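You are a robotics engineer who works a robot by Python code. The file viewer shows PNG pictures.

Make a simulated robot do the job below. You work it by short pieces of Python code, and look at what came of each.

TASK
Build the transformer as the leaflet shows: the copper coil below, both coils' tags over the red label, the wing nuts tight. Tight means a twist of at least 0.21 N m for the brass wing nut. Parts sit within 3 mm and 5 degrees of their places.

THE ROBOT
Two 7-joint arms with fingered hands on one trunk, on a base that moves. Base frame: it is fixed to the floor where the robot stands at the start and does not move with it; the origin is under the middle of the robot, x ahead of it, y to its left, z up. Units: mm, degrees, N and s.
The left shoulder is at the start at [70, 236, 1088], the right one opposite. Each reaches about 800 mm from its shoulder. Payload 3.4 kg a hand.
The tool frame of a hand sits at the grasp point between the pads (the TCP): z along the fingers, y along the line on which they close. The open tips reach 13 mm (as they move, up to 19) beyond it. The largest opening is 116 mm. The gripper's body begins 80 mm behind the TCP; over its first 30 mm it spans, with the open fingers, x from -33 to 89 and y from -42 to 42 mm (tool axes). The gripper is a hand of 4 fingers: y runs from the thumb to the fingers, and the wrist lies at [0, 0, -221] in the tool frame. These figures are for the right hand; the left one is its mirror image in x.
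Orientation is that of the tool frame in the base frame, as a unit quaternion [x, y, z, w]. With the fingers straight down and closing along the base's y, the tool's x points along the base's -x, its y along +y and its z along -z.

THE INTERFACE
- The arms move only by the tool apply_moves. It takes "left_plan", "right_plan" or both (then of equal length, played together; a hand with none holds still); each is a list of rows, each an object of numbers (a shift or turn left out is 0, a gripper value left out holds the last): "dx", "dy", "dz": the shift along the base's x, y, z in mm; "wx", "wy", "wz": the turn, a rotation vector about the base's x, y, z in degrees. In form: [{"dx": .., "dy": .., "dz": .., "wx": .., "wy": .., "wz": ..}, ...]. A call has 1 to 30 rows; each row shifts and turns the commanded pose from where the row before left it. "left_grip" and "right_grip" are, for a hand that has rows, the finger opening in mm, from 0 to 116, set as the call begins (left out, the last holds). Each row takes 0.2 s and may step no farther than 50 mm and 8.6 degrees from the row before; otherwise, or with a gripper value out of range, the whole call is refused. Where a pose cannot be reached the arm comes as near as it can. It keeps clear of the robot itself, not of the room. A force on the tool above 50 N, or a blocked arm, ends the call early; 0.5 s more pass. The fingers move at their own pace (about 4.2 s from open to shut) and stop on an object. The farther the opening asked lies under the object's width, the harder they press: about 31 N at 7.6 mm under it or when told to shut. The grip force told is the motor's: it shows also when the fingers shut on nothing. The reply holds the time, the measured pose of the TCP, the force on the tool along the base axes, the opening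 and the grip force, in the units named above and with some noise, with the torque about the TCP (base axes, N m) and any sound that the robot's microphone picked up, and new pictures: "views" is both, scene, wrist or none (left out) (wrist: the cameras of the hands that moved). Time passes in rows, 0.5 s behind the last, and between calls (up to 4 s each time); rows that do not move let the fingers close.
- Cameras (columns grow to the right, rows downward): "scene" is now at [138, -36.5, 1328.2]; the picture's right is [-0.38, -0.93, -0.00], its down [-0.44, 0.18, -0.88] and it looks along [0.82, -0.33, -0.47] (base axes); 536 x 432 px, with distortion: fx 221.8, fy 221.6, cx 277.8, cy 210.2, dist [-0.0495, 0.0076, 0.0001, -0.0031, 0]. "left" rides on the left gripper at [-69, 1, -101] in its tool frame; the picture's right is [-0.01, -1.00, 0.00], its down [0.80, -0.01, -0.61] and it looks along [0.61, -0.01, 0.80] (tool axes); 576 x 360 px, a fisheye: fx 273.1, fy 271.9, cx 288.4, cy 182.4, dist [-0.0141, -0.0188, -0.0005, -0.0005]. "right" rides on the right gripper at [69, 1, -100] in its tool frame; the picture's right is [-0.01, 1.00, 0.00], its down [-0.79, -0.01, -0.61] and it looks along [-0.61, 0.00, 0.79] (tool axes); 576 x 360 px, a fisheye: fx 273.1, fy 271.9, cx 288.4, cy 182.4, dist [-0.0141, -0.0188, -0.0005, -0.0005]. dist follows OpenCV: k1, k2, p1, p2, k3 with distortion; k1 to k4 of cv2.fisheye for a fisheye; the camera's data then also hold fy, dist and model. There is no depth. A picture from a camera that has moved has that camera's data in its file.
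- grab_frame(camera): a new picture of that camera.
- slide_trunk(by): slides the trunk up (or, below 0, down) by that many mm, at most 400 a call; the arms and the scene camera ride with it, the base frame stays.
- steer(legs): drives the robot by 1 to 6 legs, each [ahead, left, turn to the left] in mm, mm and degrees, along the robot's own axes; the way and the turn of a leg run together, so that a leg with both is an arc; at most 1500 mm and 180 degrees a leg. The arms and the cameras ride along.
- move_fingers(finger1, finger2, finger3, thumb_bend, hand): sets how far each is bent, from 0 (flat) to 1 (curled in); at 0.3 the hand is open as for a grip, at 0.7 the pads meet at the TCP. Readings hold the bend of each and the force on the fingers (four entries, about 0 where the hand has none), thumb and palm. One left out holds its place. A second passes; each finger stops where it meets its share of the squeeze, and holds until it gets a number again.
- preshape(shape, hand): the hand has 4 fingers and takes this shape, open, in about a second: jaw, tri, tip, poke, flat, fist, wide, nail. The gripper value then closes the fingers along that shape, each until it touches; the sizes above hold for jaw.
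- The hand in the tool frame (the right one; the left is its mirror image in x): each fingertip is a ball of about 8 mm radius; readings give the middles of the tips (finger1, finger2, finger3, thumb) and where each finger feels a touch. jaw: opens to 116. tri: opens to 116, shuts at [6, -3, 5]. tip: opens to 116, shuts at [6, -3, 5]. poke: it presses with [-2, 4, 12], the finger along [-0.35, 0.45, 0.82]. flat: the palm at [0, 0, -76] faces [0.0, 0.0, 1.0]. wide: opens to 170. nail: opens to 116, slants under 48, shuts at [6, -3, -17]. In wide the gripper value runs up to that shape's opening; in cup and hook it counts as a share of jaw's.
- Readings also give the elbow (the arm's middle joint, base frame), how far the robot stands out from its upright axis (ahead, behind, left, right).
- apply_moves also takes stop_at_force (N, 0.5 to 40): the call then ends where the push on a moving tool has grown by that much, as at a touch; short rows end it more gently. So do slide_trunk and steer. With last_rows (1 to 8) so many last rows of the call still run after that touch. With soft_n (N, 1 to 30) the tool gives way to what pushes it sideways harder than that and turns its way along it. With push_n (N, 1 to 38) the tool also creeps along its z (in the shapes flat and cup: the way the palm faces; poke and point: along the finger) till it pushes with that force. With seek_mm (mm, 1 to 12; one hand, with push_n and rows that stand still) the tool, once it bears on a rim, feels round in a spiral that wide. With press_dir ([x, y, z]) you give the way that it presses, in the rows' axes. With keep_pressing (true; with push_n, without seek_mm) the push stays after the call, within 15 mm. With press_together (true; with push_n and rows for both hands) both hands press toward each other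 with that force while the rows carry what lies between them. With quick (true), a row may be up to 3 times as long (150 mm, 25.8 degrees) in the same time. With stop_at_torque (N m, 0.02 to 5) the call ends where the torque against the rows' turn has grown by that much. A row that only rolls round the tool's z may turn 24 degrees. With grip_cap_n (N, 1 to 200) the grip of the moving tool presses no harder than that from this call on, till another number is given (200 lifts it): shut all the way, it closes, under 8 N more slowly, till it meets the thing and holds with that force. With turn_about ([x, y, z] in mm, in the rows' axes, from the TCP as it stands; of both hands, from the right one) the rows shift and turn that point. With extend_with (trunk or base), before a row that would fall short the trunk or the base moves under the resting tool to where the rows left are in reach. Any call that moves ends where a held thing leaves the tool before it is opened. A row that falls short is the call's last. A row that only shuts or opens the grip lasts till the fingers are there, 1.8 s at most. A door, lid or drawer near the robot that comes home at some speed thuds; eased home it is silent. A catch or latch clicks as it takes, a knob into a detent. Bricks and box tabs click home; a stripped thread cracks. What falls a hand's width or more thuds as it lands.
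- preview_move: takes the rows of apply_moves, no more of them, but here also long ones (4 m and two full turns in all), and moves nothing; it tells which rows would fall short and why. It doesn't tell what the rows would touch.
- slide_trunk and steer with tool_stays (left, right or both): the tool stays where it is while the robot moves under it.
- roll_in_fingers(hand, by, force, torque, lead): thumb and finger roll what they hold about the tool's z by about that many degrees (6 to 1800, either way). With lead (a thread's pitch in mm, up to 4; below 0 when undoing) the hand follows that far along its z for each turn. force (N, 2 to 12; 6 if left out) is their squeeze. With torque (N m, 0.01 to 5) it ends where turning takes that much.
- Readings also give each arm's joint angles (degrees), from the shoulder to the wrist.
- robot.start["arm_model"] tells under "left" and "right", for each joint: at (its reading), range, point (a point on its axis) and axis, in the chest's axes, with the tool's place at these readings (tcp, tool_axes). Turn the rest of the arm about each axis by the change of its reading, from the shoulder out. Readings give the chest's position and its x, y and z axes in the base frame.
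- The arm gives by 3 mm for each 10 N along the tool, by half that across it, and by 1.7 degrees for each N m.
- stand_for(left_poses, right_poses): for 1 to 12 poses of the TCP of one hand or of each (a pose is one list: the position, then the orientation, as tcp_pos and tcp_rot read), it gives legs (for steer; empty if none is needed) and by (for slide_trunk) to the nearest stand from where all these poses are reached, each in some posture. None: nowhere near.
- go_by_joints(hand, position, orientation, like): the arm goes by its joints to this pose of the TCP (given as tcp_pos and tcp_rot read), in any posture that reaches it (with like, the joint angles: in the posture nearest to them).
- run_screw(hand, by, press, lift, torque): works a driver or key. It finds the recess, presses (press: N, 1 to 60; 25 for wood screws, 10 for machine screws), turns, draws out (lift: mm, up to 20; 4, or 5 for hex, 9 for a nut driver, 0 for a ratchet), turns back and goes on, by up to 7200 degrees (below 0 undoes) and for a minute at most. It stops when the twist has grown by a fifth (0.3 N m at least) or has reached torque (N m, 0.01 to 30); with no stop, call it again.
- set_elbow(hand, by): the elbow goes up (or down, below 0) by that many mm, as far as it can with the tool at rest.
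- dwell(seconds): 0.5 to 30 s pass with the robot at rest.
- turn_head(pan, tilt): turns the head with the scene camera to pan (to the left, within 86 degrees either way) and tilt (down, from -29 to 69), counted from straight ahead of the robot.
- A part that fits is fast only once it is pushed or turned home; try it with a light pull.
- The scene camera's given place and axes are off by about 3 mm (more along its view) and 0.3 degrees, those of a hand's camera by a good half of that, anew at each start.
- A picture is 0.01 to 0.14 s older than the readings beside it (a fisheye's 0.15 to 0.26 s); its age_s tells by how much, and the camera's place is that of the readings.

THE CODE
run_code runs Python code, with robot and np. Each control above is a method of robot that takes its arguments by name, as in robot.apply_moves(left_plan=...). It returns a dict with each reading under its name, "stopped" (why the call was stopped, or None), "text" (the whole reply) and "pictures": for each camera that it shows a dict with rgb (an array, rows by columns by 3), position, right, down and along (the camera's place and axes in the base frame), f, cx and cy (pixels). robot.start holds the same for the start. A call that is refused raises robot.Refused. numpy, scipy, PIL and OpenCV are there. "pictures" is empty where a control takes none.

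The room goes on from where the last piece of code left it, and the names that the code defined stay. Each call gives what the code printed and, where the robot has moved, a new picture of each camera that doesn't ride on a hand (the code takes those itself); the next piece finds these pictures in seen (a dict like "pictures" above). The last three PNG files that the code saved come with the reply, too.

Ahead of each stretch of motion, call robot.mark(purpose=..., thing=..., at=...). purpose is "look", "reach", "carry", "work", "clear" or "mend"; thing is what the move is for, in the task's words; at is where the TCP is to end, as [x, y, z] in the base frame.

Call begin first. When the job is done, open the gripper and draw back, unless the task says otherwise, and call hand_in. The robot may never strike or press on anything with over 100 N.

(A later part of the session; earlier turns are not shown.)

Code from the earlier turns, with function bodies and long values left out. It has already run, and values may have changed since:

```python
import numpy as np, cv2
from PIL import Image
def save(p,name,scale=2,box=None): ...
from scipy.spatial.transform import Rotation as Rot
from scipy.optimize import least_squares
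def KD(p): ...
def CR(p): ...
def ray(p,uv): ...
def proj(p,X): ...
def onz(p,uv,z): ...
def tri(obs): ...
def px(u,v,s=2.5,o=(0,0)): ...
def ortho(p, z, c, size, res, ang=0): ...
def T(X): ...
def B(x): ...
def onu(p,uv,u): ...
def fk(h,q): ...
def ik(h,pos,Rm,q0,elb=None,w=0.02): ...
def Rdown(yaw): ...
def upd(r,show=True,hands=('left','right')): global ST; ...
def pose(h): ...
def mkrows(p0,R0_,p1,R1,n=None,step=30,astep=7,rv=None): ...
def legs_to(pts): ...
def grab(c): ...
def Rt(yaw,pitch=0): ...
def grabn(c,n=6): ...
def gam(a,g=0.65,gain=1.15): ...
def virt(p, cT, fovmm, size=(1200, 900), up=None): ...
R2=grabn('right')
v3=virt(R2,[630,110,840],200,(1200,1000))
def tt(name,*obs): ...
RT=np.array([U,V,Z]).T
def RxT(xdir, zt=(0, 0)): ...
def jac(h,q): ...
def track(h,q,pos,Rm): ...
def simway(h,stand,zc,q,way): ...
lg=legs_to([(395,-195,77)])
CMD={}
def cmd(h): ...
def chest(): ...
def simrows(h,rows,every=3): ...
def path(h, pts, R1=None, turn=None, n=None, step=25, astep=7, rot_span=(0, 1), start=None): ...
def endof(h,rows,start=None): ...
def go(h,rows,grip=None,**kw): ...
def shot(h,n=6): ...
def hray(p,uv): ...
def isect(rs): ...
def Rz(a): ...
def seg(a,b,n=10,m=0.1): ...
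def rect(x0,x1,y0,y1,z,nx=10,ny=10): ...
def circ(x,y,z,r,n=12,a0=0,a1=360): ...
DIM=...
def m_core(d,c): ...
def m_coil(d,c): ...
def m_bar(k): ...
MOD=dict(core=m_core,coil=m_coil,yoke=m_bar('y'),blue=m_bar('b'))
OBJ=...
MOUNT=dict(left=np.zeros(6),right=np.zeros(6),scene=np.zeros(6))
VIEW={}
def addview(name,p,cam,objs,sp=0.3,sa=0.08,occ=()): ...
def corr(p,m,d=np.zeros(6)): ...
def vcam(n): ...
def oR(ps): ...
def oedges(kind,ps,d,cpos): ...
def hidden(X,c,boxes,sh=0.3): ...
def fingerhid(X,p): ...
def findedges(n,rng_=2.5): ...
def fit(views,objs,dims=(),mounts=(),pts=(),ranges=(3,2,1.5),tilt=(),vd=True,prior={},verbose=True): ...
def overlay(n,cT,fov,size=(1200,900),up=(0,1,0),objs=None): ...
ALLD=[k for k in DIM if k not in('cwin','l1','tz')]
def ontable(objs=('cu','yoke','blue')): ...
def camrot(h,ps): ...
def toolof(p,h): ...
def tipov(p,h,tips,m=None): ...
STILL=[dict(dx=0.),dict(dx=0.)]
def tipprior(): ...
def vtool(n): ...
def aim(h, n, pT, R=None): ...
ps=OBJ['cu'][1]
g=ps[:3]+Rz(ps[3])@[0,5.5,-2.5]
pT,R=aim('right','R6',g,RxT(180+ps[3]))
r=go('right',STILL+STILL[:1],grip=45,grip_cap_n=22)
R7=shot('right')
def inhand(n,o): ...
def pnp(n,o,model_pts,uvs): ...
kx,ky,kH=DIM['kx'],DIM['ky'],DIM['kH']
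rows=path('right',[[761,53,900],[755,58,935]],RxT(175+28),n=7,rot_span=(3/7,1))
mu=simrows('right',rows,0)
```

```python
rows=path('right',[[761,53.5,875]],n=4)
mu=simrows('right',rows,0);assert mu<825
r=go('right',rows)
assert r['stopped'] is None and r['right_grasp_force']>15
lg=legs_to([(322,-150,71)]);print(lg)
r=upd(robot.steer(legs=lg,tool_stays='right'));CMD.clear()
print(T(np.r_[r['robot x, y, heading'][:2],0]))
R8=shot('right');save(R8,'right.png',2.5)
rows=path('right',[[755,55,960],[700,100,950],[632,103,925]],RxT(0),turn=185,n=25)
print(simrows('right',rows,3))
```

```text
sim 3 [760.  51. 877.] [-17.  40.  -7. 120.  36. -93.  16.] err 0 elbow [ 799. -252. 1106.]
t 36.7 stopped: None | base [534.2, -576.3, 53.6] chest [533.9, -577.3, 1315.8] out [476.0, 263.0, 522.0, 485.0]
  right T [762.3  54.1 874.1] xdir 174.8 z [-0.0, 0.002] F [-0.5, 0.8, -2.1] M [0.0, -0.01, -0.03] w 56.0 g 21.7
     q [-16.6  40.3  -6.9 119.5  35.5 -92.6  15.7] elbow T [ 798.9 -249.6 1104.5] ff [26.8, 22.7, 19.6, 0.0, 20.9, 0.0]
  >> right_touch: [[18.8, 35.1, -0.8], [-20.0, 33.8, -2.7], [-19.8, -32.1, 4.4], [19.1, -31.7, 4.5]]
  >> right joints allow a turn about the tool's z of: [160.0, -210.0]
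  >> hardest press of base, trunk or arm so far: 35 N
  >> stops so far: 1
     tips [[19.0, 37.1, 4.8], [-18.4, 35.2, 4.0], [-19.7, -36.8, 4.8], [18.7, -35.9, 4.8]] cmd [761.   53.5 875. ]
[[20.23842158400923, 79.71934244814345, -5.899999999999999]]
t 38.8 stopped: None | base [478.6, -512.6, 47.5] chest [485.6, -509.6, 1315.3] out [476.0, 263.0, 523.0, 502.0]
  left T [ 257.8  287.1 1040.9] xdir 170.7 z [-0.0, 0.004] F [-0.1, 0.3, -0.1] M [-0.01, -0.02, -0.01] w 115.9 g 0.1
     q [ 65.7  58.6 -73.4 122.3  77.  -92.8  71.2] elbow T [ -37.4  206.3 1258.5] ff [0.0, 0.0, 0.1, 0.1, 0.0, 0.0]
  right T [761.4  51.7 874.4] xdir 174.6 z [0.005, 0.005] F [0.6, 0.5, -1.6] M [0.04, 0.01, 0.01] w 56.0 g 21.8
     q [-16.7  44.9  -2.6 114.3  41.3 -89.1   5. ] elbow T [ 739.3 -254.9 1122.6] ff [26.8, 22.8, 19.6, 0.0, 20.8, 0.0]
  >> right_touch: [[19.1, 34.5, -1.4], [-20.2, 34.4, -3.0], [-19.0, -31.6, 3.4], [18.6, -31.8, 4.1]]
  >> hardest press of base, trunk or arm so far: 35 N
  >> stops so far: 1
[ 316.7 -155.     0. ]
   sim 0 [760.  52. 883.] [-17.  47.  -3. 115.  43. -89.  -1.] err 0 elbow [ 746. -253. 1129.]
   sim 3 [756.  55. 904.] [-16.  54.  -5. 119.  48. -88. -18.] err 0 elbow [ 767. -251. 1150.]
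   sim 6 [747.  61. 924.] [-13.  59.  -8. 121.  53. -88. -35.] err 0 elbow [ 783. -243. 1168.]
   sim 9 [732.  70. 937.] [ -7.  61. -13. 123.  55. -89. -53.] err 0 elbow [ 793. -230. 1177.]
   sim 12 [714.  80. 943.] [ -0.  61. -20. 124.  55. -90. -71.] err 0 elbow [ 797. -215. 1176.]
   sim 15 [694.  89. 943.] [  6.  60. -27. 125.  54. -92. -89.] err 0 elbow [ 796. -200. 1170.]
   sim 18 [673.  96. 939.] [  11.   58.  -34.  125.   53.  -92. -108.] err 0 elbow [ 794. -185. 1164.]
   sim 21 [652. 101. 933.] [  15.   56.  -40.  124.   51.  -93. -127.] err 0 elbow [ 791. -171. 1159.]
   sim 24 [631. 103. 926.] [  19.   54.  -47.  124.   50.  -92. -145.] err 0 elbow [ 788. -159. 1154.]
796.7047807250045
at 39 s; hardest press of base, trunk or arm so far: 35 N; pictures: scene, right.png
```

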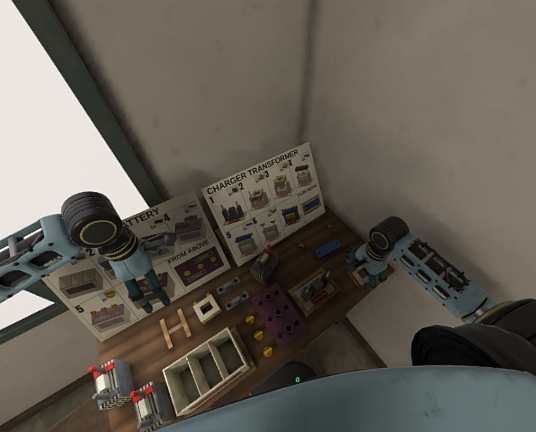

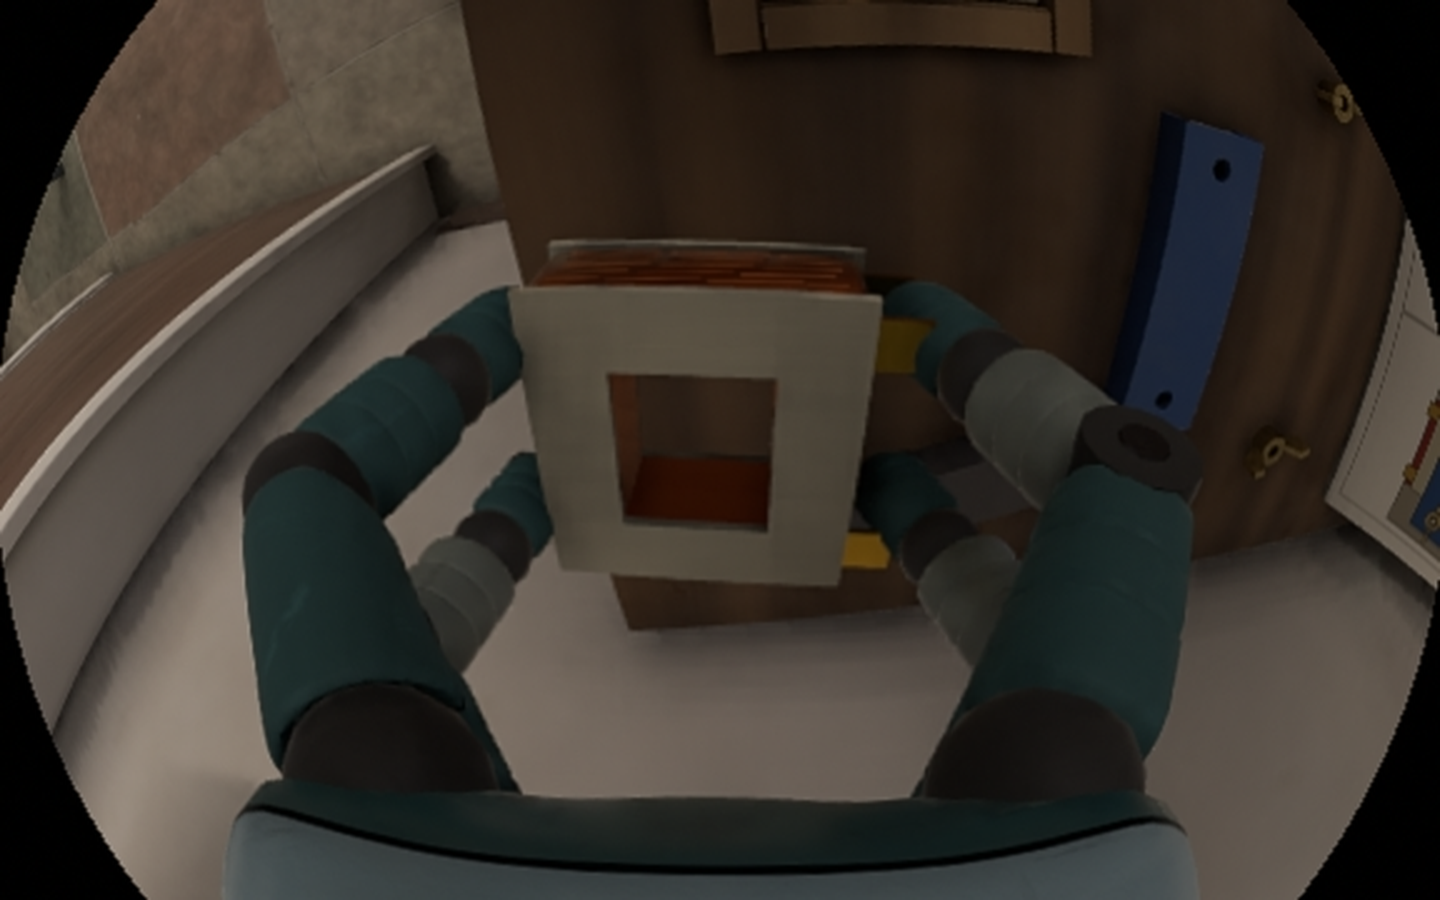

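```python
_mc=m_coil
def m_coil2(d,c):
    E,Bx=_mc(d,c);return np.vstack([E]+rect(-d['hx'],d['hx'],-d['hy'],d['hy'],-d['kH'],8,8)),Bx
MOD['coil']=m_coil2
def setheld(n,o,ih):
    p,R=vtool(n);X=T(p+R@ih[0]);Ro=RT.T@R@ih[1]
    z=Ro[:,2];ax=np.cross([0,0,1],z);s=np.linalg.norm(ax);rv=ax/(s+1e-12)*np.degrees(np.arcsin(s))
    Ry=Rot.from_rotvec(rv,degrees=True).as_matrix().T@Ro
    OBJ[o][1]=np.r_[X,np.degrees(np.arctan2(Ry[1,0],Ry[0,0])),rv[:2]]
def toolfor(ps,ih):
    R=oR(ps)@ih[1].T;return T(B(ps[:3])-R@ih[0]),R
def showih(ih): print('in hand',np.round(ih[0],2).tolist(),'z',np.round(np.degrees(ih[1][:2,2]),2).tolist(),'yaw',round(np.degrees(np.arctan2(ih[1][1,0],ih[1][0,0])),2))
IH=inhand('R7','cuh');showih(IH)
addview('R8',R8,'right',['cuh'],sp=.4,sa=.12);setheld('R8','cuh',IH);fit(['R8'],['cuh'],tilt=['cuh'],vd=False);IH=inhand('R8','cuh');showih(IH)
c=OBJ['core'][1]
pT,R=toolfor(np.array([c[0]+38,c[1]-3,942,c[3]+180,0,0]),IH);print(pT)
rows=path('right',[[755,55,950],[720,85,950],pT],R,turn=186,n=23)
print(simrows('right',rows,0))
r=go('right',rows+STILL)
R9=shot('right');save(R9,'right.png',2.5)
addview('R9',R9,'right',['cuh','core'],sp=.5,sa=.15);setheld('R9','cuh',IH)
fit(['R9'],['cuh'],tilt=['cuh'],ranges=(4,2.5,1.5));showih(inhand('R9','cuh'))
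Image.fromarray(overlay('R9',[640,105,880],170,(1300,1000))).save('a.png')
```

```text
in hand [-1.3, -4.2, -6.83] z [0.68, -4.82] yaw -179.05
    R8 cuh 104 med px 0.35; d [0.0, 0.0, 0.0, 0.0, 0.0, 0.0]
cuh [763.73, 48.57, 880.77, -6.15, 5.46, -1.21] +- [0.13, 0.06, 0.19, 0.2, 0.34, 0.21]
in hand [-1.26, -4.17, -6.82] z [0.47, -5.26] yaw -179.25
[667.6 101.2 934.8]
   sim 22 [667. 101. 936.] [  11.   62.  -38.  127.   50.  -85. -150.] err 0 elbow [ 802. -191. 1178.]
805.4423102445811
t 43.9 stopped: None | base [478.8, -512.8, 47.5] chest [485.0, -510.5, 1314.4] out [476.0, 263.0, 523.0, 545.0]
  right T [670.3 101.7 933.6] xdir 0.6 z [0.008, 0.089] F [0.0, -0.3, -2.2] M [0.0, 0.0, -0.03] w 56.0 g 22.0
     q [  12.3   62.1  -39.1  127.5   50.4  -84.5 -149. ] elbow T [ 804.  -189.5 1178.7] ff [27.6, 23.0, 19.7, 0.1, 20.5, 0.0]
  >> right_touch: [[18.8, 34.9, -0.9], [-20.0, 34.7, -3.3], [-18.5, -32.3, 4.3], [18.5, -31.4, 3.7]]
  >> right joints allow a turn about the tool's z of: [290.0, -20.0]
  >> hardest press of base, trunk or arm so far: 35 N
  >> stops so far: 1
     tips [[19.0, 37.1, 4.8], [-18.4, 35.2, 4.0], [-19.7, -36.8, 4.8], [18.7, -35.9, 4.8]] cmd [667.6 101.2 934.8]
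    R9 cuh 114 med px 0.39;    R9 core 40 med px 0.48; d [0.38, 1.15, -0.53, 0.22, -0.33, 0.06]
cuh [668.26, 107.74, 939.73, -180.4, -0.06, -0.35] +- [0.37, 0.21, 0.43, 0.23, 0.33, 0.23]
in hand [-1.2, -4.22, -6.94] z [0.45, -5.4] yaw -179.09
at 44 s; hardest press of base, trunk or arm so far: 35 N; pictures: scene, right.png, a.png
```

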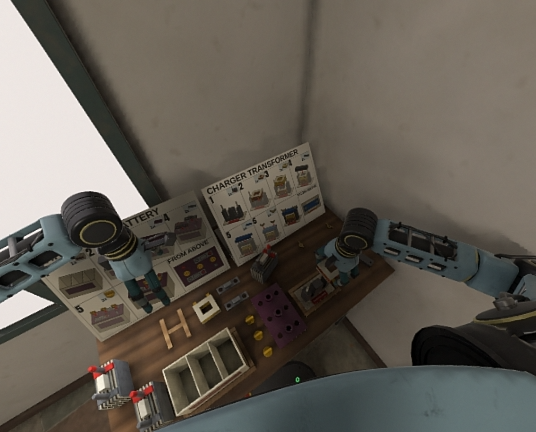

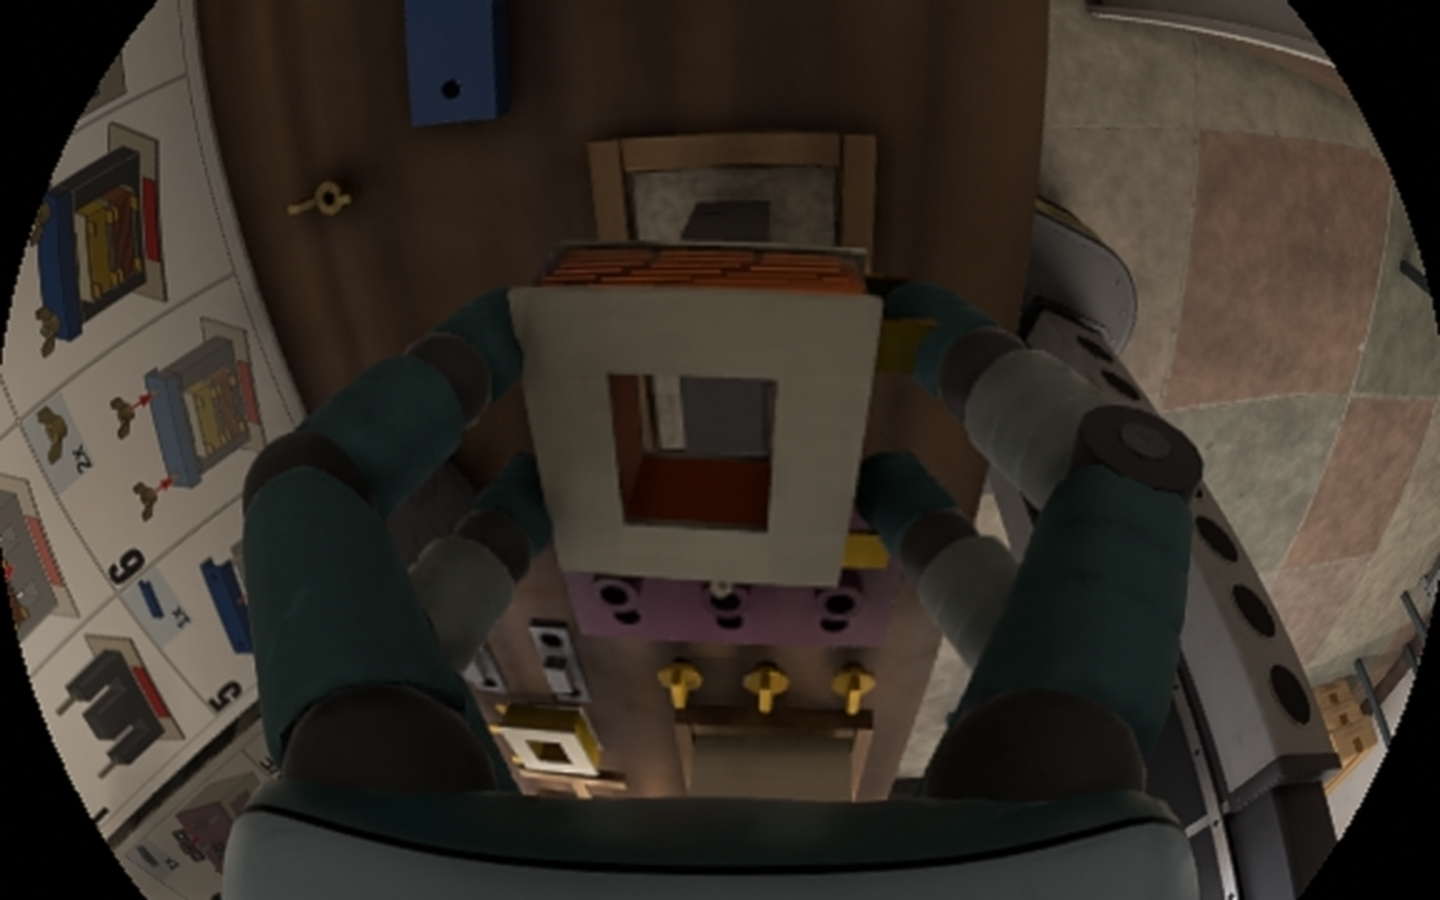

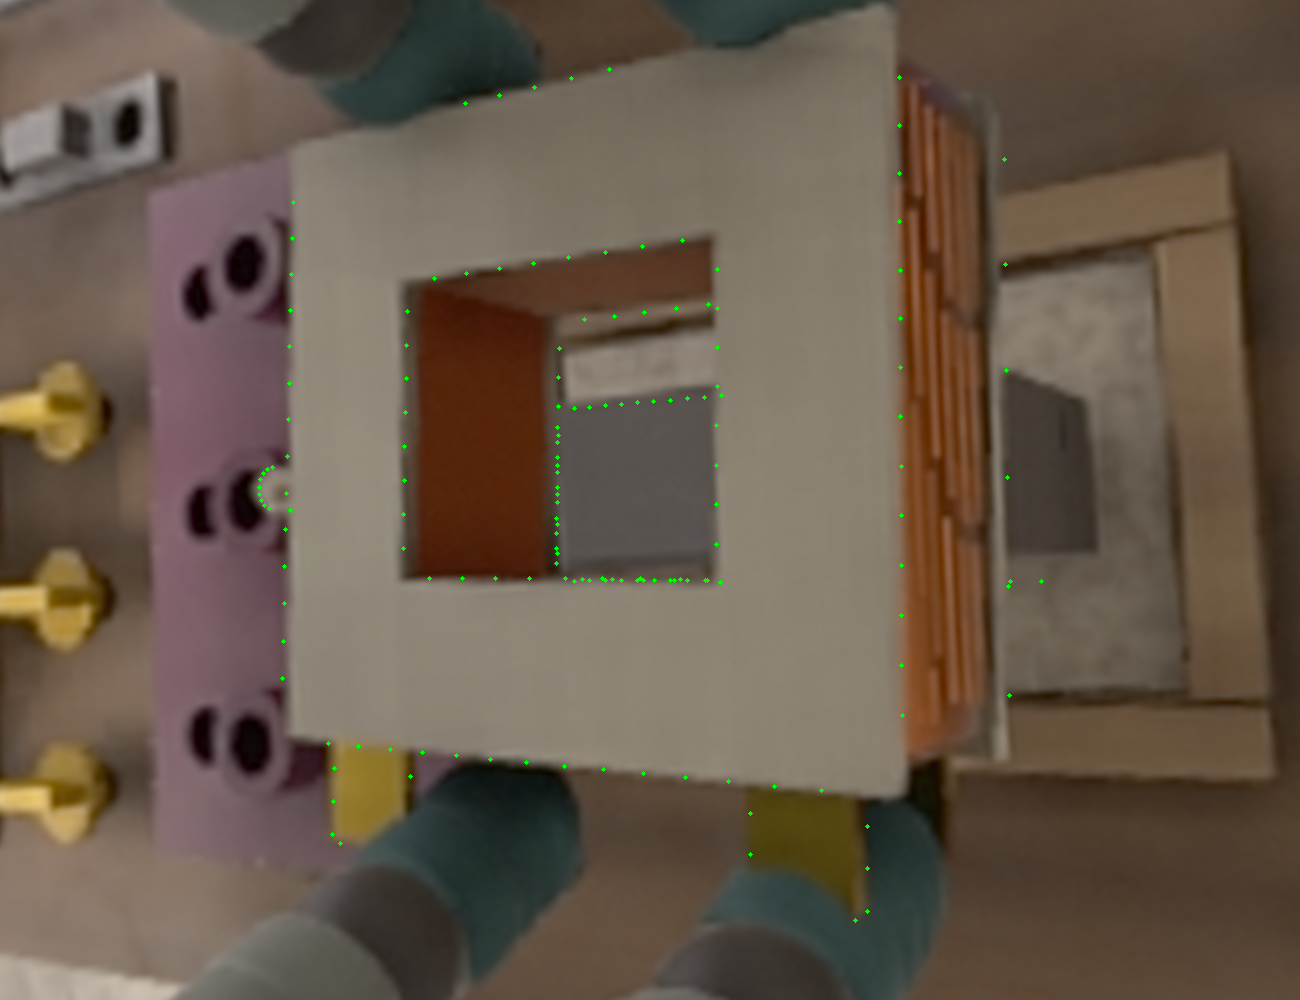

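```python
DIM.update(tfo=1.0,tfi=0.4,fx=72,fy=47,px_=51,py_=85)
def m_coil3(d,c):
    kx,ky,hx,hy,H=d['kx'],d['ky'],d['hx'],d['hy'],d['kH'];E=[]
    for s in(-1,1):
        z=-d['tfo']*(s*c[0]>kx);E.append(seg((s*kx,-ky,z),(s*kx,ky,z),16,.04))
        z=-d['tfo']*(s*c[1]>ky);E.append(seg((-kx,s*ky,z),(kx,s*ky,z),16,.04))
        z=-d['tfi']*(s*c[0]<hx);E.append(seg((s*hx,-hy,z),(s*hx,hy,z),8))
        z=-d['tfi']*(s*c[1]<hy);E.append(seg((-hx,s*hy,z),(hx,s*hy,z),8))
        E+=rect(s*d['t0'],s*d['t1'],ky+2,d['ty'],-d['tz'],3,3)[1:]
    E+=rect(-kx,kx,-ky,ky,-H,8,8)+rect(-hx,hx,-hy,hy,-H,5,5)
    return np.vstack(E),_mc(d,c)[1]
def m_core2(d,c):
    E,Bx=m_core(d,c);E=[E]
    for s in(-1,1):
        E.append(seg((s*d['cW'],-d['cD'],-d['cH']),(s*d['cW'],d['cD'],-d['cH']),8))
        for t in(-1,1):E.append(seg((s*d['cW'],t*d['cD'],-d['cH']),(s*d['cW'],t*d['cD'],0),8))
    return np.vstack(E),Bx
MOD.update(coil=m_coil3,core=m_core2,frame=lambda d,c:(np.vstack(rect(-d['fx'],d['fx'],-d['fy'],d['fy'],0,26,18)),[]),lid=lambda d,c:(np.vstack(rect(-d['px_'],d['px_'],-d['py_'],d['py_'],0,14,24)),[]))
print(T(onz(v3,[(138,525),(256,950),(1088,708)],806)))
print(T(onz(R2,[px(830,240),px(985,234),px(806,10)],803)),T(onz(R9,[px(581,636),px(888,645)],803)),T(onz(R9,[px(588,142),px(876,135)],806)))
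```

```text
[[555.9 156.1 806. ]
 [555.7  67.1 806. ]
 [703.3  62.7 806. ]]
[[539.7 202.8 803. ]
 [436.9 207.3 803. ]
 [539.7  42.9 803. ]] [[429.2 193.8 803. ]
 [440.5  21.4 803. ]] [[696.4 159.1 806. ]
 [701.1  63.1 806. ]]
at 44 s; hardest press of base, trunk or arm so far: 35 N; pictures: none, as the robot has not moved
```

```python
DIM.update(fx=72.5,fy=47,px_=51.5,py_=85)
OBJ['frame']=['frame',np.array([628.5,108,806,0.1,0,0.])];OBJ['lid']=['lid',np.array([488,119,803,0.1,0,0.])]
OBJ['c7']=['coil',OBJ['cuh'][1].copy()];VIEW['R7']['objs']=['c7','yoke','blue','frame'];setheld('R7','c7',IH)
OBJ['c8']=['coil',OBJ['cuh'][1].copy()];VIEW['R8']['objs']=['c8'];setheld('R8','c8',IH)
VIEW['R2']['objs']+=['frame','lid'];VIEW['R5']['objs']+=['frame','lid'];VIEW['R6']['objs']+=['frame'];VIEW['R9']['objs']+=['frame','lid','blue']
VIEW['R9']['d'][:]=0;setheld('R9','cuh',IH)
fit(['R2','R5','R6'],['frame','lid'],dims=['fx','fy','px_','py_'],vd=False,ranges=(3,2))
fit(['R9'],['cuh'],tilt=['cuh'],ranges=(3,2))
VS=['R2','R3','R5','R6','R7','R8','R9']
for n in VS[2:]:VIEW[n]['sp']=.6;VIEW[n]['sa']=.15
ALLD=[k for k in DIM if k not in('cwin','l1')]
fit(VS,['core','frame','lid','cu','yoke','blue','c7','c8','cuh'],tilt=['c7','c8','cuh'],dims=ALLD,mounts=['right'],ranges=(2,1.3),pts=[ontable(),tipprior])
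for n,o in(('R7','c7'),('R8','c8'),('R9','cuh')):showih(inhand(n,o))
Image.fromarray(overlay('R9',[620,120,860],330,(1500,1100))).save('a.png');Image.fromarray(overlay('R2',[600,120,830],400,(1500,1100))).save('b.png')
```

```text
R2 core 206 med px 0.18;    R2 cu 136 med px 0.14;    R2 yoke 83 med px 0.10;    R2 blue 92 med px 0.11;    R2 frame 66 med px 0.06;    R2 lid 58 med px 0.15; d [-0.14, -0.05, -1.5, 0.0, 0.03, 0.1]
    R5 core 168 med px 0.17;    R5 cu 131 med px 0.13;    R5 yoke 84 med px 0.14;    R5 blue 92 med px 0.09;    R5 frame 61 med px 0.06;    R5 lid 2 med px 0.33; d [-0.96, -0.11, -0.4, 0.16, -0.03, 0.08]
    R6 cu 135 med px 0.24;    R6 yoke 48 med px 0.15;    R6 blue 63 med px 0.11;    R6 frame 18 med px 0.06; d [0.61, 0.04, 0.41, -0.14, -0.04, -0.19]
frame [628.0, 107.49, 805.67, 0.17, 0.0, 0.0] +- [0.1, 0.11, 0.31, 0.11]
lid [489.4, 116.27, 805.52, -0.02, 0.0, 0.0] +- [0.58, 3.48, 2.58, 0.24]
{'fx': 73.29, 'fy': 48.26, 'px_': 50.57, 'py_': 85.0}
    R9 cuh 112 med px 0.30;    R9 core 59 med px 0.64;    R9 frame 31 med px 0.79;    R9 lid 20 med px 0.88;    R9 blue 6 med px 1.50; d [1.11, -0.41, 0.18, 0.1, 0.16, 0.25]
cuh [668.33, 105.05, 940.01, -180.43, 0.79, -0.56] +- [0.26, 0.22, 0.37, 0.2, 0.37, 0.21]
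    R2 core 200 med px 0.18;    R2 cu 136 med px 0.16;    R2 yoke 82 med px 0.12;    R2 blue 92 med px 0.13;    R2 frame 68 med px 0.06;    R2 lid 58 med px 0.19; d [0.37, 1.02, -1.53, -0.05, 0.02, 0.01]
    R3 yoke 26 med px 0.08;    R3 blue 84 med px 0.11; d [0.19, 0.63, -0.36, -0.05, -0.02, 0.08]
    R5 core 168 med px 0.15;    R5 cu 131 med px 0.15;    R5 yoke 84 med px 0.14;    R5 blue 92 med px 0.11;    R5 frame 61 med px 0.07;    R5 lid 2 med px 0.46; d [-0.91, -0.23, -0.42, 0.07, -0.04, 0.02]
    R6 cu 135 med px 0.11;    R6 yoke 48 med px 0.12;    R6 blue 64 med px 0.07;    R6 frame 18 med px 0.07; d [0.5, 0.06, 1.44, -0.11, 0.04, -0.23]
    R7 c7 114 med px 0.14;    R7 yoke 38 med px 0.12;    R7 blue 86 med px 0.12;    R7 frame 19 med px 0.04; d [0.23, 0.34, -0.93, 0.1, -0.03, -0.04]
    R8 c8 114 med px 0.12; d [0.0, 0.0, 0.0, -0.0, 0.0, -0.0]
    R9 cuh 114 med px 0.16;    R9 core 56 med px 0.44;    R9 frame 30 med px 0.42;    R9 lid 20 med px 0.36;    R9 blue 3 med px 0.97; d [0.09, -0.43, 0.2, -0.01, 0.1, 0.24]
core [627.87, 107.36, 865.52, 0.27, 0.0, 0.0] +- [0.47, 0.45, 1.07, 0.18]
frame [627.78, 107.43, 808.09, 0.32, 0.0, 0.0] +- [0.49, 0.48, 1.16, 0.17]
lid [489.62, 117.05, 806.26, 0.21, 0.0, 0.0] +- [0.86, 0.99, 1.72, 0.28]
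cu [761.93, 50.18, 823.66, -4.47, 0.0, 0.0] +- [0.52, 0.42, 1.14, 0.18]
yoke [841.33, 107.97, 816.2, 103.83, 0.0, 0.0] +- [0.79, 0.54, 1.17, 0.25]
blue [766.54, 197.64, 814.06, -4.16, 0.0, 0.0] +- [0.61, 0.66, 1.16, 0.19]
c7 [762.69, 49.47, 825.57, -5.96, 4.15, -0.58] +- [0.54, 0.44, 1.12, 0.21, 0.29, 0.23]
c8 [762.89, 48.89, 881.79, -6.28, 4.53, -0.9] +- [0.79, 0.71, 1.15, 0.25, 0.34, 0.26]
cuh [668.3, 104.89, 941.47, -180.36, 0.79, -0.16] +- [0.43, 0.39, 1.07, 0.23, 0.29, 0.27]
{'cW': 47.76, 'cD': 12.79, 'ca': 15.84, 'cb': 31.66, 'cH': 61.93, 's': 39.81, 'sr': 2.94, 'sH': 33.72, 'lw': 29.75, 'l0': 16.94, 'kx': 31.0, 'ky': 28.45, 'hx': 16.16, 'hy': 13.4, 'kH': 22.85, 't0': 17.65, 't1': 26.96, 'ty': 37.81, 'tz': 1.75, 'yL': 47.75, 'yD': 12.99, 'yH': 15.41, 'yr': 3.33, 'bL': 51.89, 'bD': 16.81, 'bH': 13.33, 'br': 3.29, 'tfo': 1.2, 'tfi': -0.46, 'fx': 72.85, 'fy': 47.92, 'px_': 50.53, 'py_': 84.54}
mount right [0.78, -0.88, -1.07, -0.04, -0.02, 0.07] +- [0.3, 0.53, 0.86, 0.09, 0.11, 0.11]
in hand [-0.37, -3.94, -7.93] z [0.23, -4.2] yaw -179.15
in hand [-0.4, -3.93, -7.85] z [0.25, -4.31] yaw -179.14
in hand [-0.48, -3.93, -7.81] z [0.41, -4.1] yaw -178.99
at 44 s; hardest press of base, trunk or arm so far: 35 N; pictures: a.png, b.png
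```

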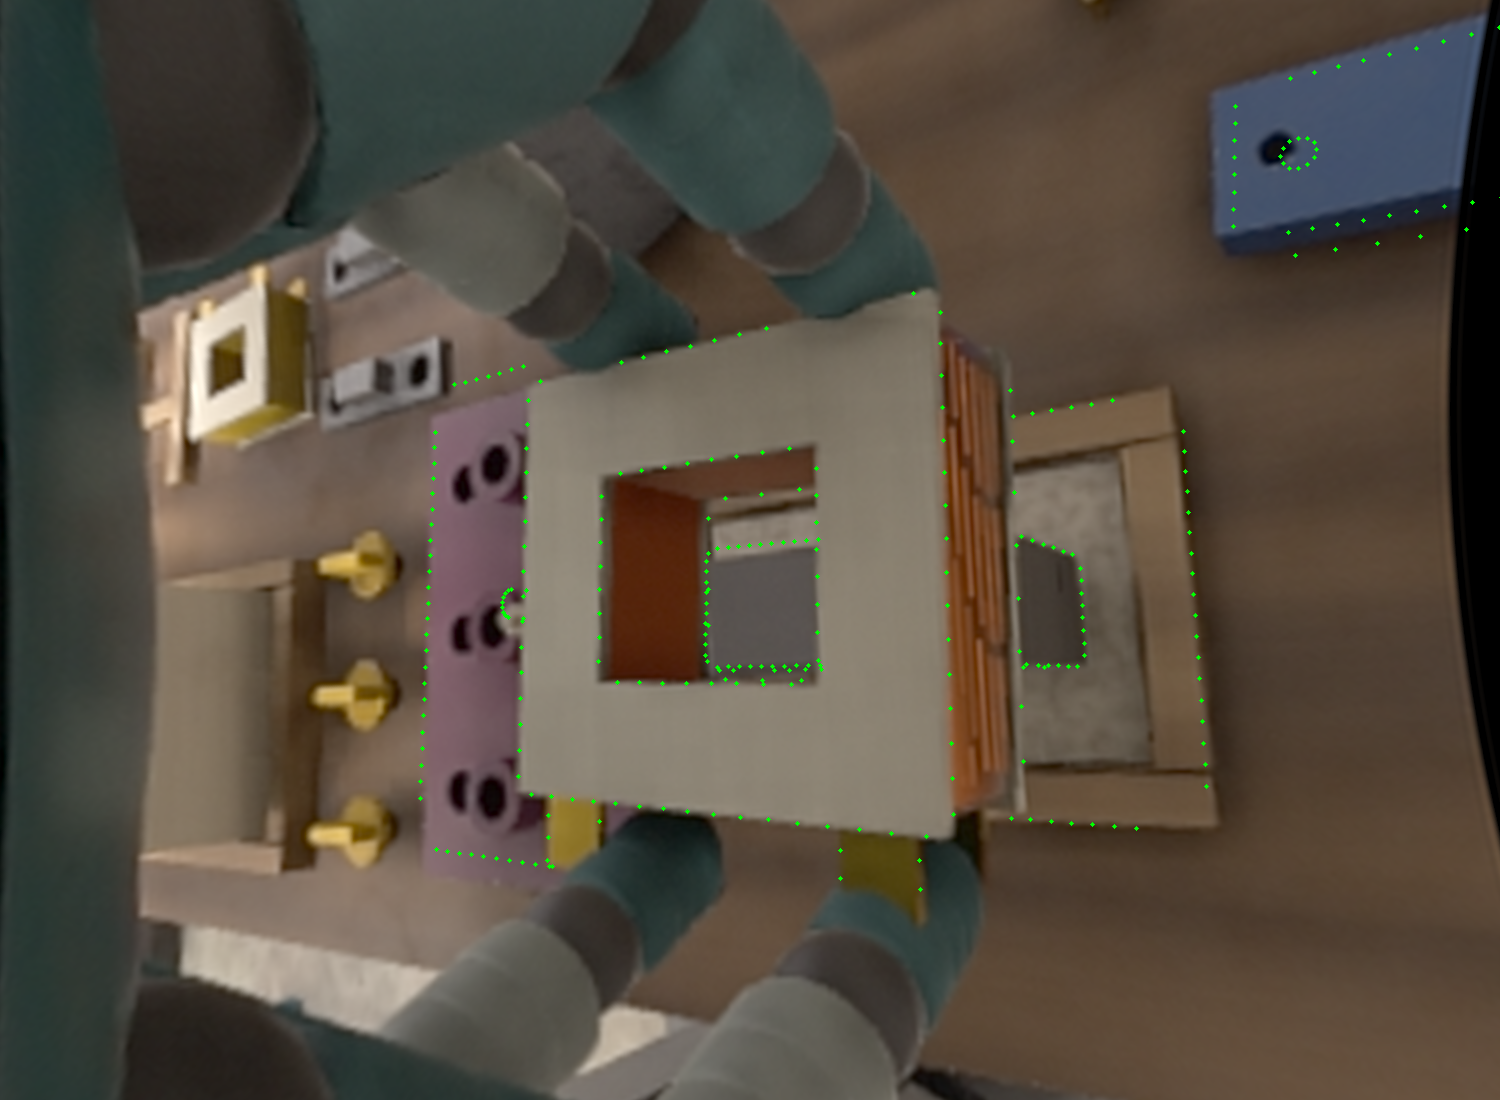

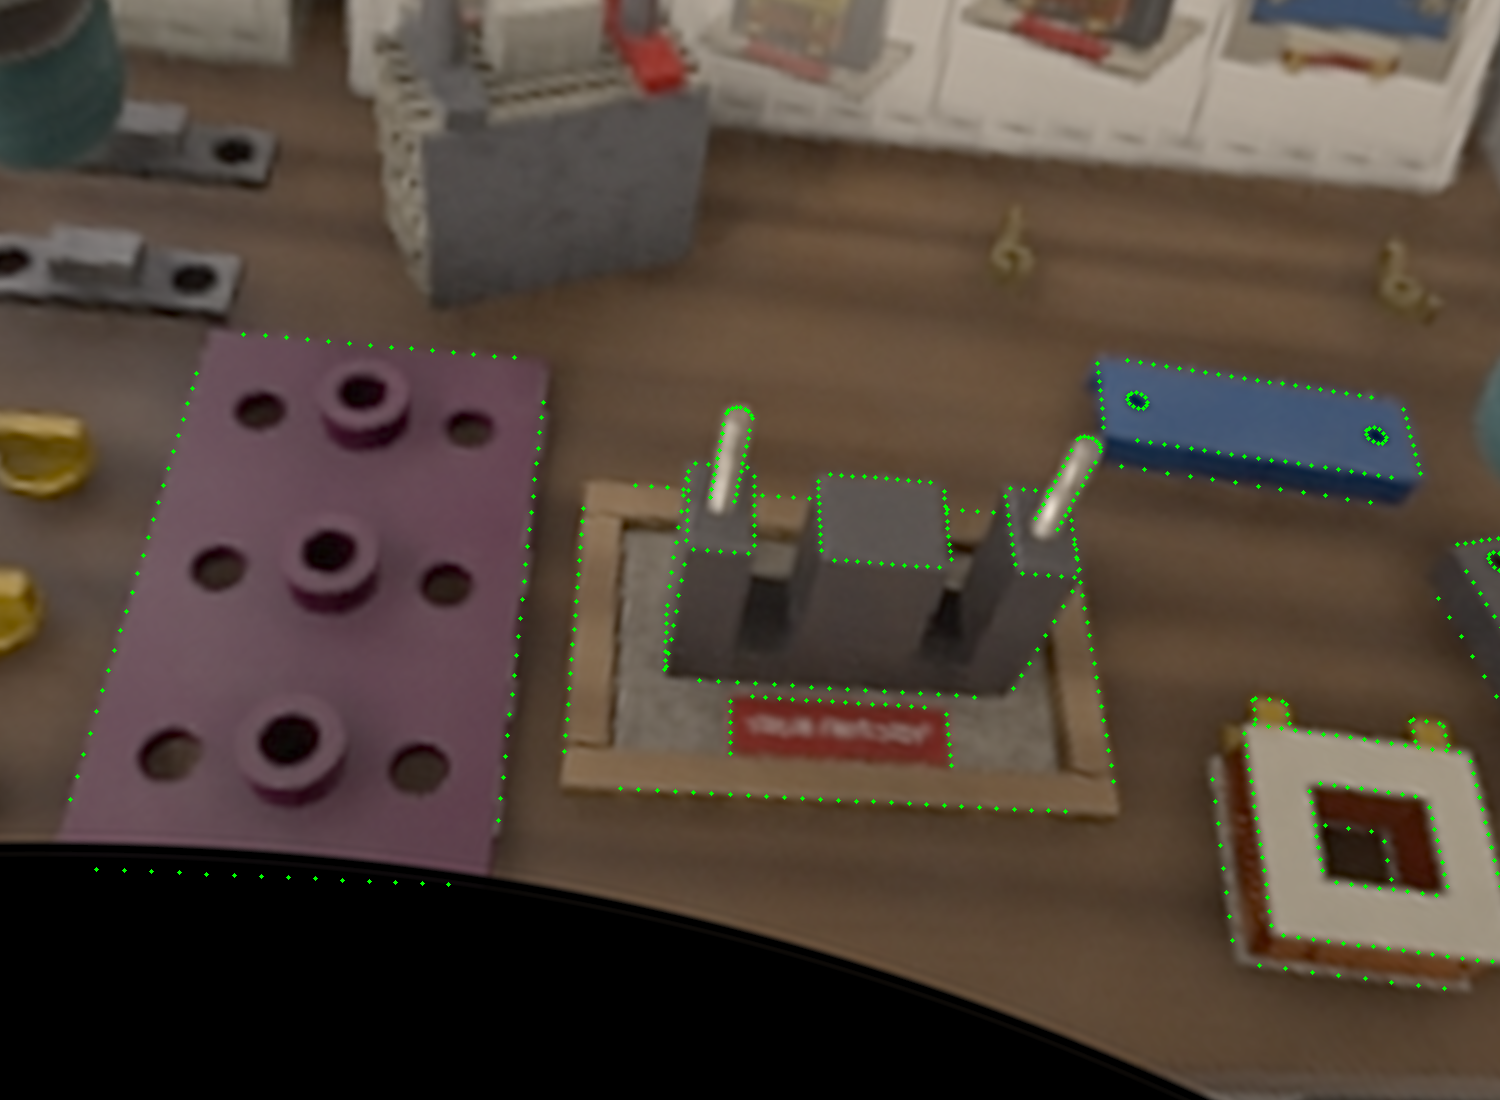

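```python
def rest(h,show=False):
    upd(robot.dwell(seconds=0.5),show=show,hands=(h,));return shot(h)
R9=rest('right',True)
IH=inhand('R7','c7')
addview('R9',R9,'right',['cuh','core','frame','lid','blue'],sp=.6,sa=.15);setheld('R9','cuh',IH)
VIEW['R6']['sp']=2.5;VIEW['R6']['sa']=.8
fit(['R9'],['cuh'],tilt=['cuh'],ranges=(4,2.5),verbose=False)
fit(VS,['core','frame','lid','cu','yoke','blue','c7','c8','cuh'],tilt=['c7','c8','cuh'],dims=ALLD,mounts=['right'],ranges=(2,1.3),pts=[ontable(),tipprior])
for n,o in(('R7','c7'),('R8','c8'),('R9','cuh')):showih(inhand(n,o))
print('tool by cam',T(vtool('R9')[0]))
Image.fromarray(overlay('R9',[620,120,860],330,(1500,1100))).save('a.png')
```

```text
t 44.4 stopped: None | base [478.8, -512.8, 47.5] chest [485.0, -510.6, 1314.4] out [476.0, 263.0, 523.0, 545.0]
  right T [669.4 101.4 934.2] xdir 0.6 z [0.008, 0.089] F [-0.4, -0.8, -2.5] M [-0.01, -0.01, -0.02] w 56.0 g 22.4
     q [  12.2   62.1  -39.   127.6   50.4  -84.5 -148.9] elbow T [ 804.  -189.5 1178.7] ff [27.4, 23.1, 19.6, 0.0, 20.5, 0.0]
  >> right_touch: [[18.4, 34.9, -1.1], [-20.0, 34.6, -2.8], [-19.0, -32.0, 3.7], [19.4, -31.8, 3.5]]
  >> hardest press of base, trunk or arm so far: 35 N
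  >> stops so far: 1
    R2 core 199 med px 0.17;    R2 cu 136 med px 0.13;    R2 yoke 82 med px 0.10;    R2 blue 92 med px 0.12;    R2 frame 68 med px 0.06;    R2 lid 58 med px 0.14; d [0.99, 0.91, -0.98, -0.01, 0.02, 0.01]
    R3 yoke 26 med px 0.07;    R3 blue 85 med px 0.11; d [0.48, 0.27, -0.27, -0.03, -0.04, 0.05]
    R5 core 168 med px 0.17;    R5 cu 131 med px 0.13;    R5 yoke 84 med px 0.13;    R5 blue 92 med px 0.10;    R5 frame 61 med px 0.05;    R5 lid 2 med px 0.26; d [-0.61, -0.24, 0.16, 0.04, -0.08, -0.03]
    R6 cu 135 med px 0.12;    R6 yoke 47 med px 0.13;    R6 blue 64 med px 0.07;    R6 frame 18 med px 0.06; d [1.13, 0.4, 2.79, 0.01, -0.09, -0.37]
    R7 c7 115 med px 0.13;    R7 yoke 39 med px 0.11;    R7 blue 86 med px 0.12;    R7 frame 19 med px 0.05; d [0.34, 0.37, -0.23, 0.02, -0.03, -0.02]
    R8 c8 114 med px 0.13; d [0.0, 0.0, 0.0, -0.0, 0.0, -0.0]
    R9 cuh 109 med px 0.15;    R9 core 68 med px 0.21;    R9 frame 32 med px 0.09;    R9 lid 35 med px 0.17;    R9 blue 34 med px 0.12; d [-0.03, -0.34, 0.11, -0.04, 0.13, 0.04]
core [628.59, 107.04, 865.92, 0.25, 0.0, 0.0] +- [0.47, 0.46, 1.1, 0.18]
frame [628.52, 107.01, 808.87, 0.29, 0.0, 0.0] +- [0.49, 0.5, 1.19, 0.17]
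lid [490.85, 116.18, 807.82, 0.06, 0.0, 0.0] +- [0.87, 0.9, 1.6, 0.26]
cu [762.61, 49.98, 824.36, -4.4, 0.0, 0.0] +- [0.56, 0.47, 1.18, 0.18]
yoke [841.91, 107.75, 816.69, 103.95, 0.0, 0.0] +- [0.82, 0.59, 1.21, 0.26]
blue [766.99, 197.15, 814.68, -4.15, 0.0, 0.0] +- [0.63, 0.69, 1.21, 0.2]
c7 [763.32, 49.37, 825.94, -5.99, 4.1, -0.7] +- [0.57, 0.47, 1.16, 0.22, 0.29, 0.23]
c8 [763.29, 48.78, 881.35, -6.28, 4.48, -0.93] +- [0.79, 0.71, 1.16, 0.25, 0.34, 0.27]
cuh [667.31, 104.71, 941.29, 179.74, 1.03, -0.13] +- [0.43, 0.41, 1.06, 0.23, 0.33, 0.26]
{'cW': 47.61, 'cD': 12.94, 'ca': 15.81, 'cb': 31.64, 'cH': 61.35, 's': 39.72, 'sr': 2.92, 'sH': 34.14, 'lw': 29.68, 'l0': 17.04, 'kx': 30.98, 'ky': 28.45, 'hx': 16.15, 'hy': 13.4, 'kH': 23.0, 't0': 17.63, 't1': 26.96, 'ty': 37.84, 'tz': 1.8, 'yL': 47.68, 'yD': 12.98, 'yH': 15.38, 'yr': 3.33, 'bL': 51.79, 'bD': 16.73, 'bH': 13.38, 'br': 3.32, 'tfo': 1.25, 'tfi': -0.46, 'fx': 72.7, 'fy': 47.77, 'px_': 50.27, 'py_': 83.94}
mount right [0.76, -0.78, -0.52, -0.01, -0.05, 0.04] +- [0.29, 0.53, 0.87, 0.08, 0.11, 0.11]
in hand [-0.76, -4.01, -7.49] z [0.27, -4.15] yaw -179.14
in hand [-0.8, -4.0, -7.41] z [0.29, -4.26] yaw -179.14
in hand [-0.85, -3.98, -7.41] z [0.37, -3.98] yaw -178.96
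tool by cam [668.3 101.4 933.6]
at 44 s; hardest press of base, trunk or arm so far: 35 N; pictures: scene, a.png
```

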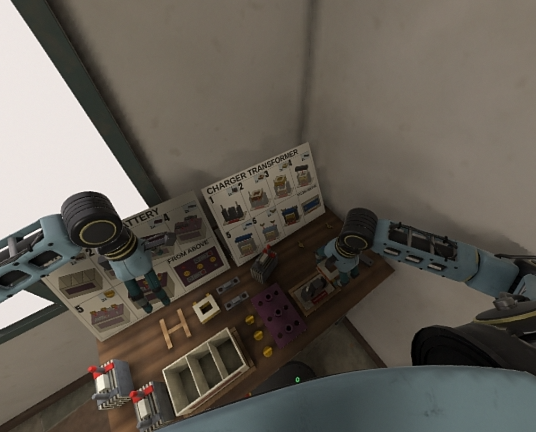

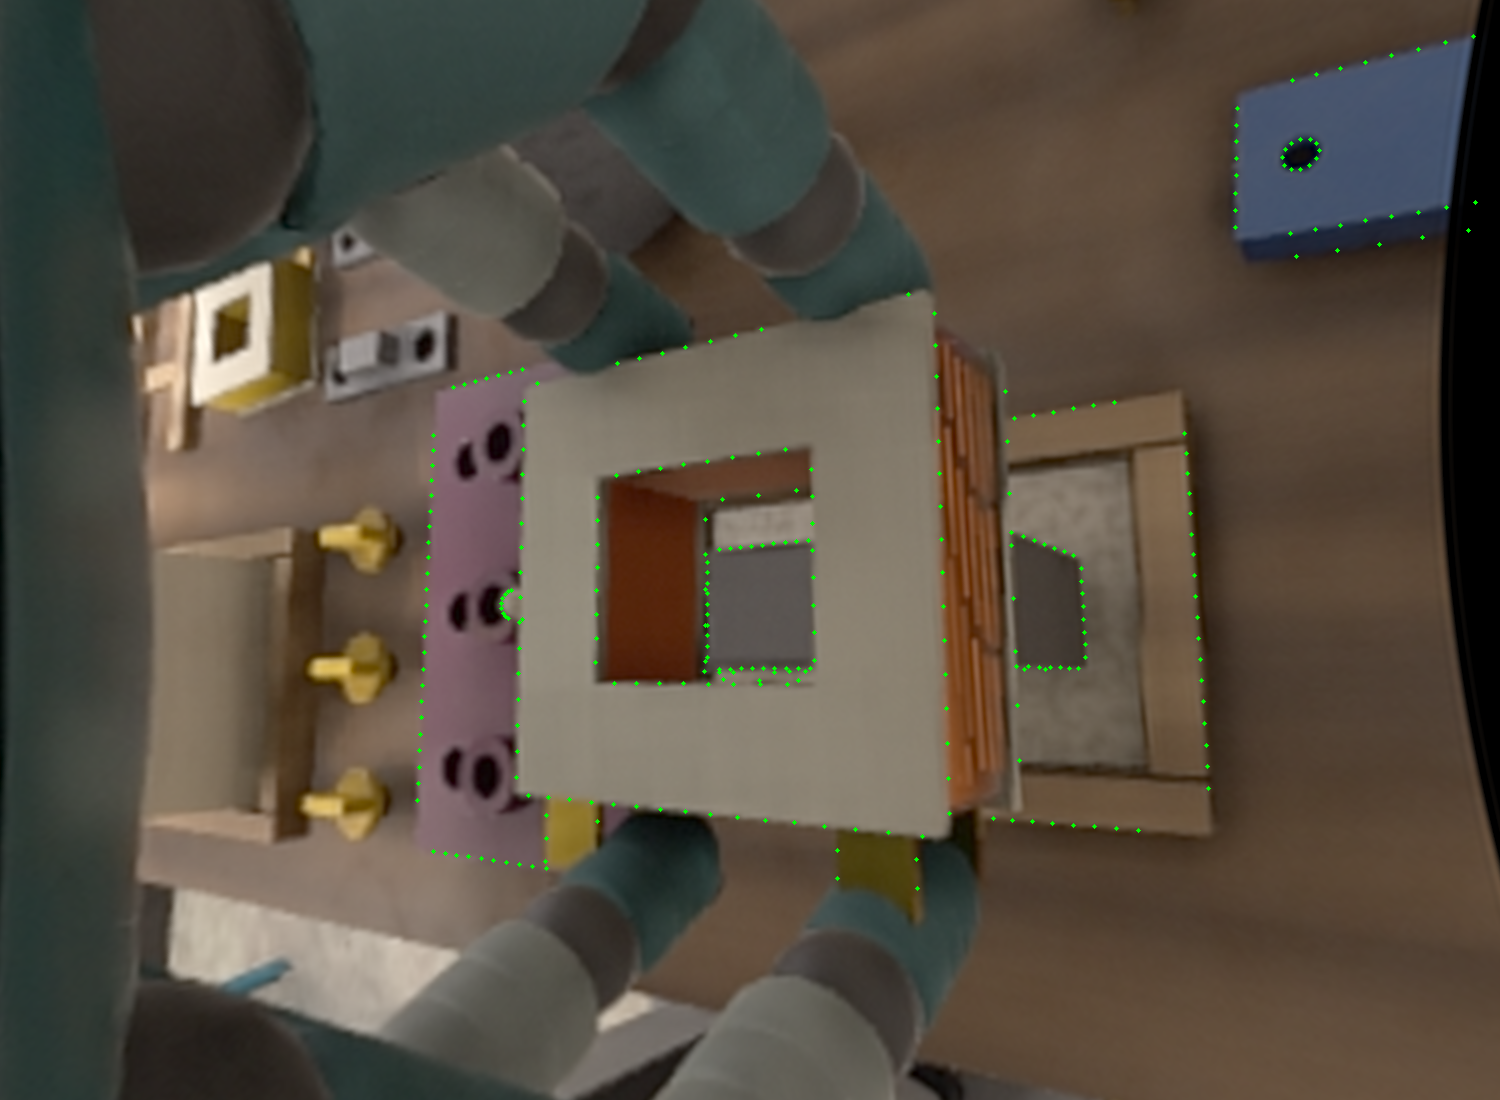

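```python
IH=inhand('R7','c7');c=OBJ['core'][1]
pT,R=aim('right','R9',*toolfor(np.array([c[0],c[1],c[2]+4+DIM['kH'],c[3]+180,0,0]),IH));z0=T(cmd('right')[0])[2];print(pT)
r=go('right',path('right',[[pT[0],pT[1],z0+3],[pT[0],pT[1],z0],pT],R,step=9,rot_span=(0,.5)))
def check(h,n,o,ih,objs,occ=(),ranges=(3,2,1.3),cT=None,fov=170,p=None):
    p=rest(h,True) if p is None else p
    addview(n,p,h,[o]+list(objs),sp=.7,sa=.15,occ=occ);setheld(n,o,ih)
    fit([n],[o],tilt=[o],ranges=ranges);showih(inhand(n,o));print('tool by cam',T(vtool(n)[0]),'rel core',np.round(OBJ[o][1]-OBJ['core'][1],2).tolist())
    Image.fromarray(overlay(n,OBJ[o][1][:3]-[0,0,15] if cT is None else cT,fov,(1300,1000))).save('a.png');return p
R10=check('right','R10','cuh',IH,['core','frame','lid'])
```

```text
[628.8 103.4 886.4]
t 46.7 stopped: None | base [478.8, -512.8, 47.5] chest [484.9, -510.5, 1314.1] out [476.0, 263.0, 523.0, 515.0]
  right T [628.6 104.3 885.2] xdir 1.0 z [0.002, 0.078] F [-0.3, 0.3, -2.9] M [-0.03, 0.05, 0.0] w 56.0 g 22.4
     q [  11.5   52.4  -46.   122.3   40.4  -84.2 -147.3] elbow T [ 778.  -178.1 1136.5] ff [27.6, 23.1, 20.0, 0.0, 20.5, 0.0]
  >> right_touch: [[19.4, 35.3, -0.3], [-20.3, 33.6, -3.8], [-19.3, -32.0, 3.7], [19.1, -31.6, 4.7]]
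  >> right joints allow a turn about the tool's z of: [240.0, -30.0]
  >> hardest press of base, trunk or arm so far: 35 N
  >> stops so far: 1
     tips [[19.0, 37.1, 4.8], [-18.4, 35.2, 4.0], [-19.7, -36.8, 4.8], [18.7, -35.9, 4.8]] cmd [628.8 103.4 886.4]
t 47.2 stopped: None | base [478.8, -512.8, 47.5] chest [484.9, -510.5, 1314.1] out [476.0, 263.0, 523.0, 515.0]
  right T [628.7 104.3 885.2] xdir 1.0 z [0.002, 0.078] F [0.1, -0.6, -3.0] M [0.01, 0.01, 0.0] w 55.9 g 21.9
     q [  11.4   52.4  -46.   122.3   40.4  -84.2 -147.3] elbow T [ 778.  -178.1 1136.5] ff [27.8, 23.6, 20.1, 0.0, 20.5, 0.2]
  >> right_touch: [[18.3, 35.5, -1.0], [-20.2, 33.9, -2.7], [-18.6, -32.3, 4.2], [19.3, -31.2, 4.5]]
  >> hardest press of base, trunk or arm so far: 35 N
  >> stops so far: 1
    R10 cuh 113 med px 0.16;    R10 core 105 med px 0.29;    R10 frame 40 med px 0.11;    R10 lid 28 med px 0.16; d [0.46, -0.01, 0.52, -0.02, -0.01, -0.02]
cuh [627.87, 108.01, 892.84, -179.81, 0.32, 0.2] +- [0.13, 0.08, 0.21, 0.16, 0.27, 0.18]
in hand [-0.85, -3.99, -7.47] z [0.37, -4.13] yaw -179.04
tool by cam [628.8 104.6 885.1] rel core [-0.72, 0.97, 26.92, -180.06, 0.32, 0.2]
at 47 s; hardest press of base, trunk or arm so far: 35 N; pictures: scene, a.png
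```

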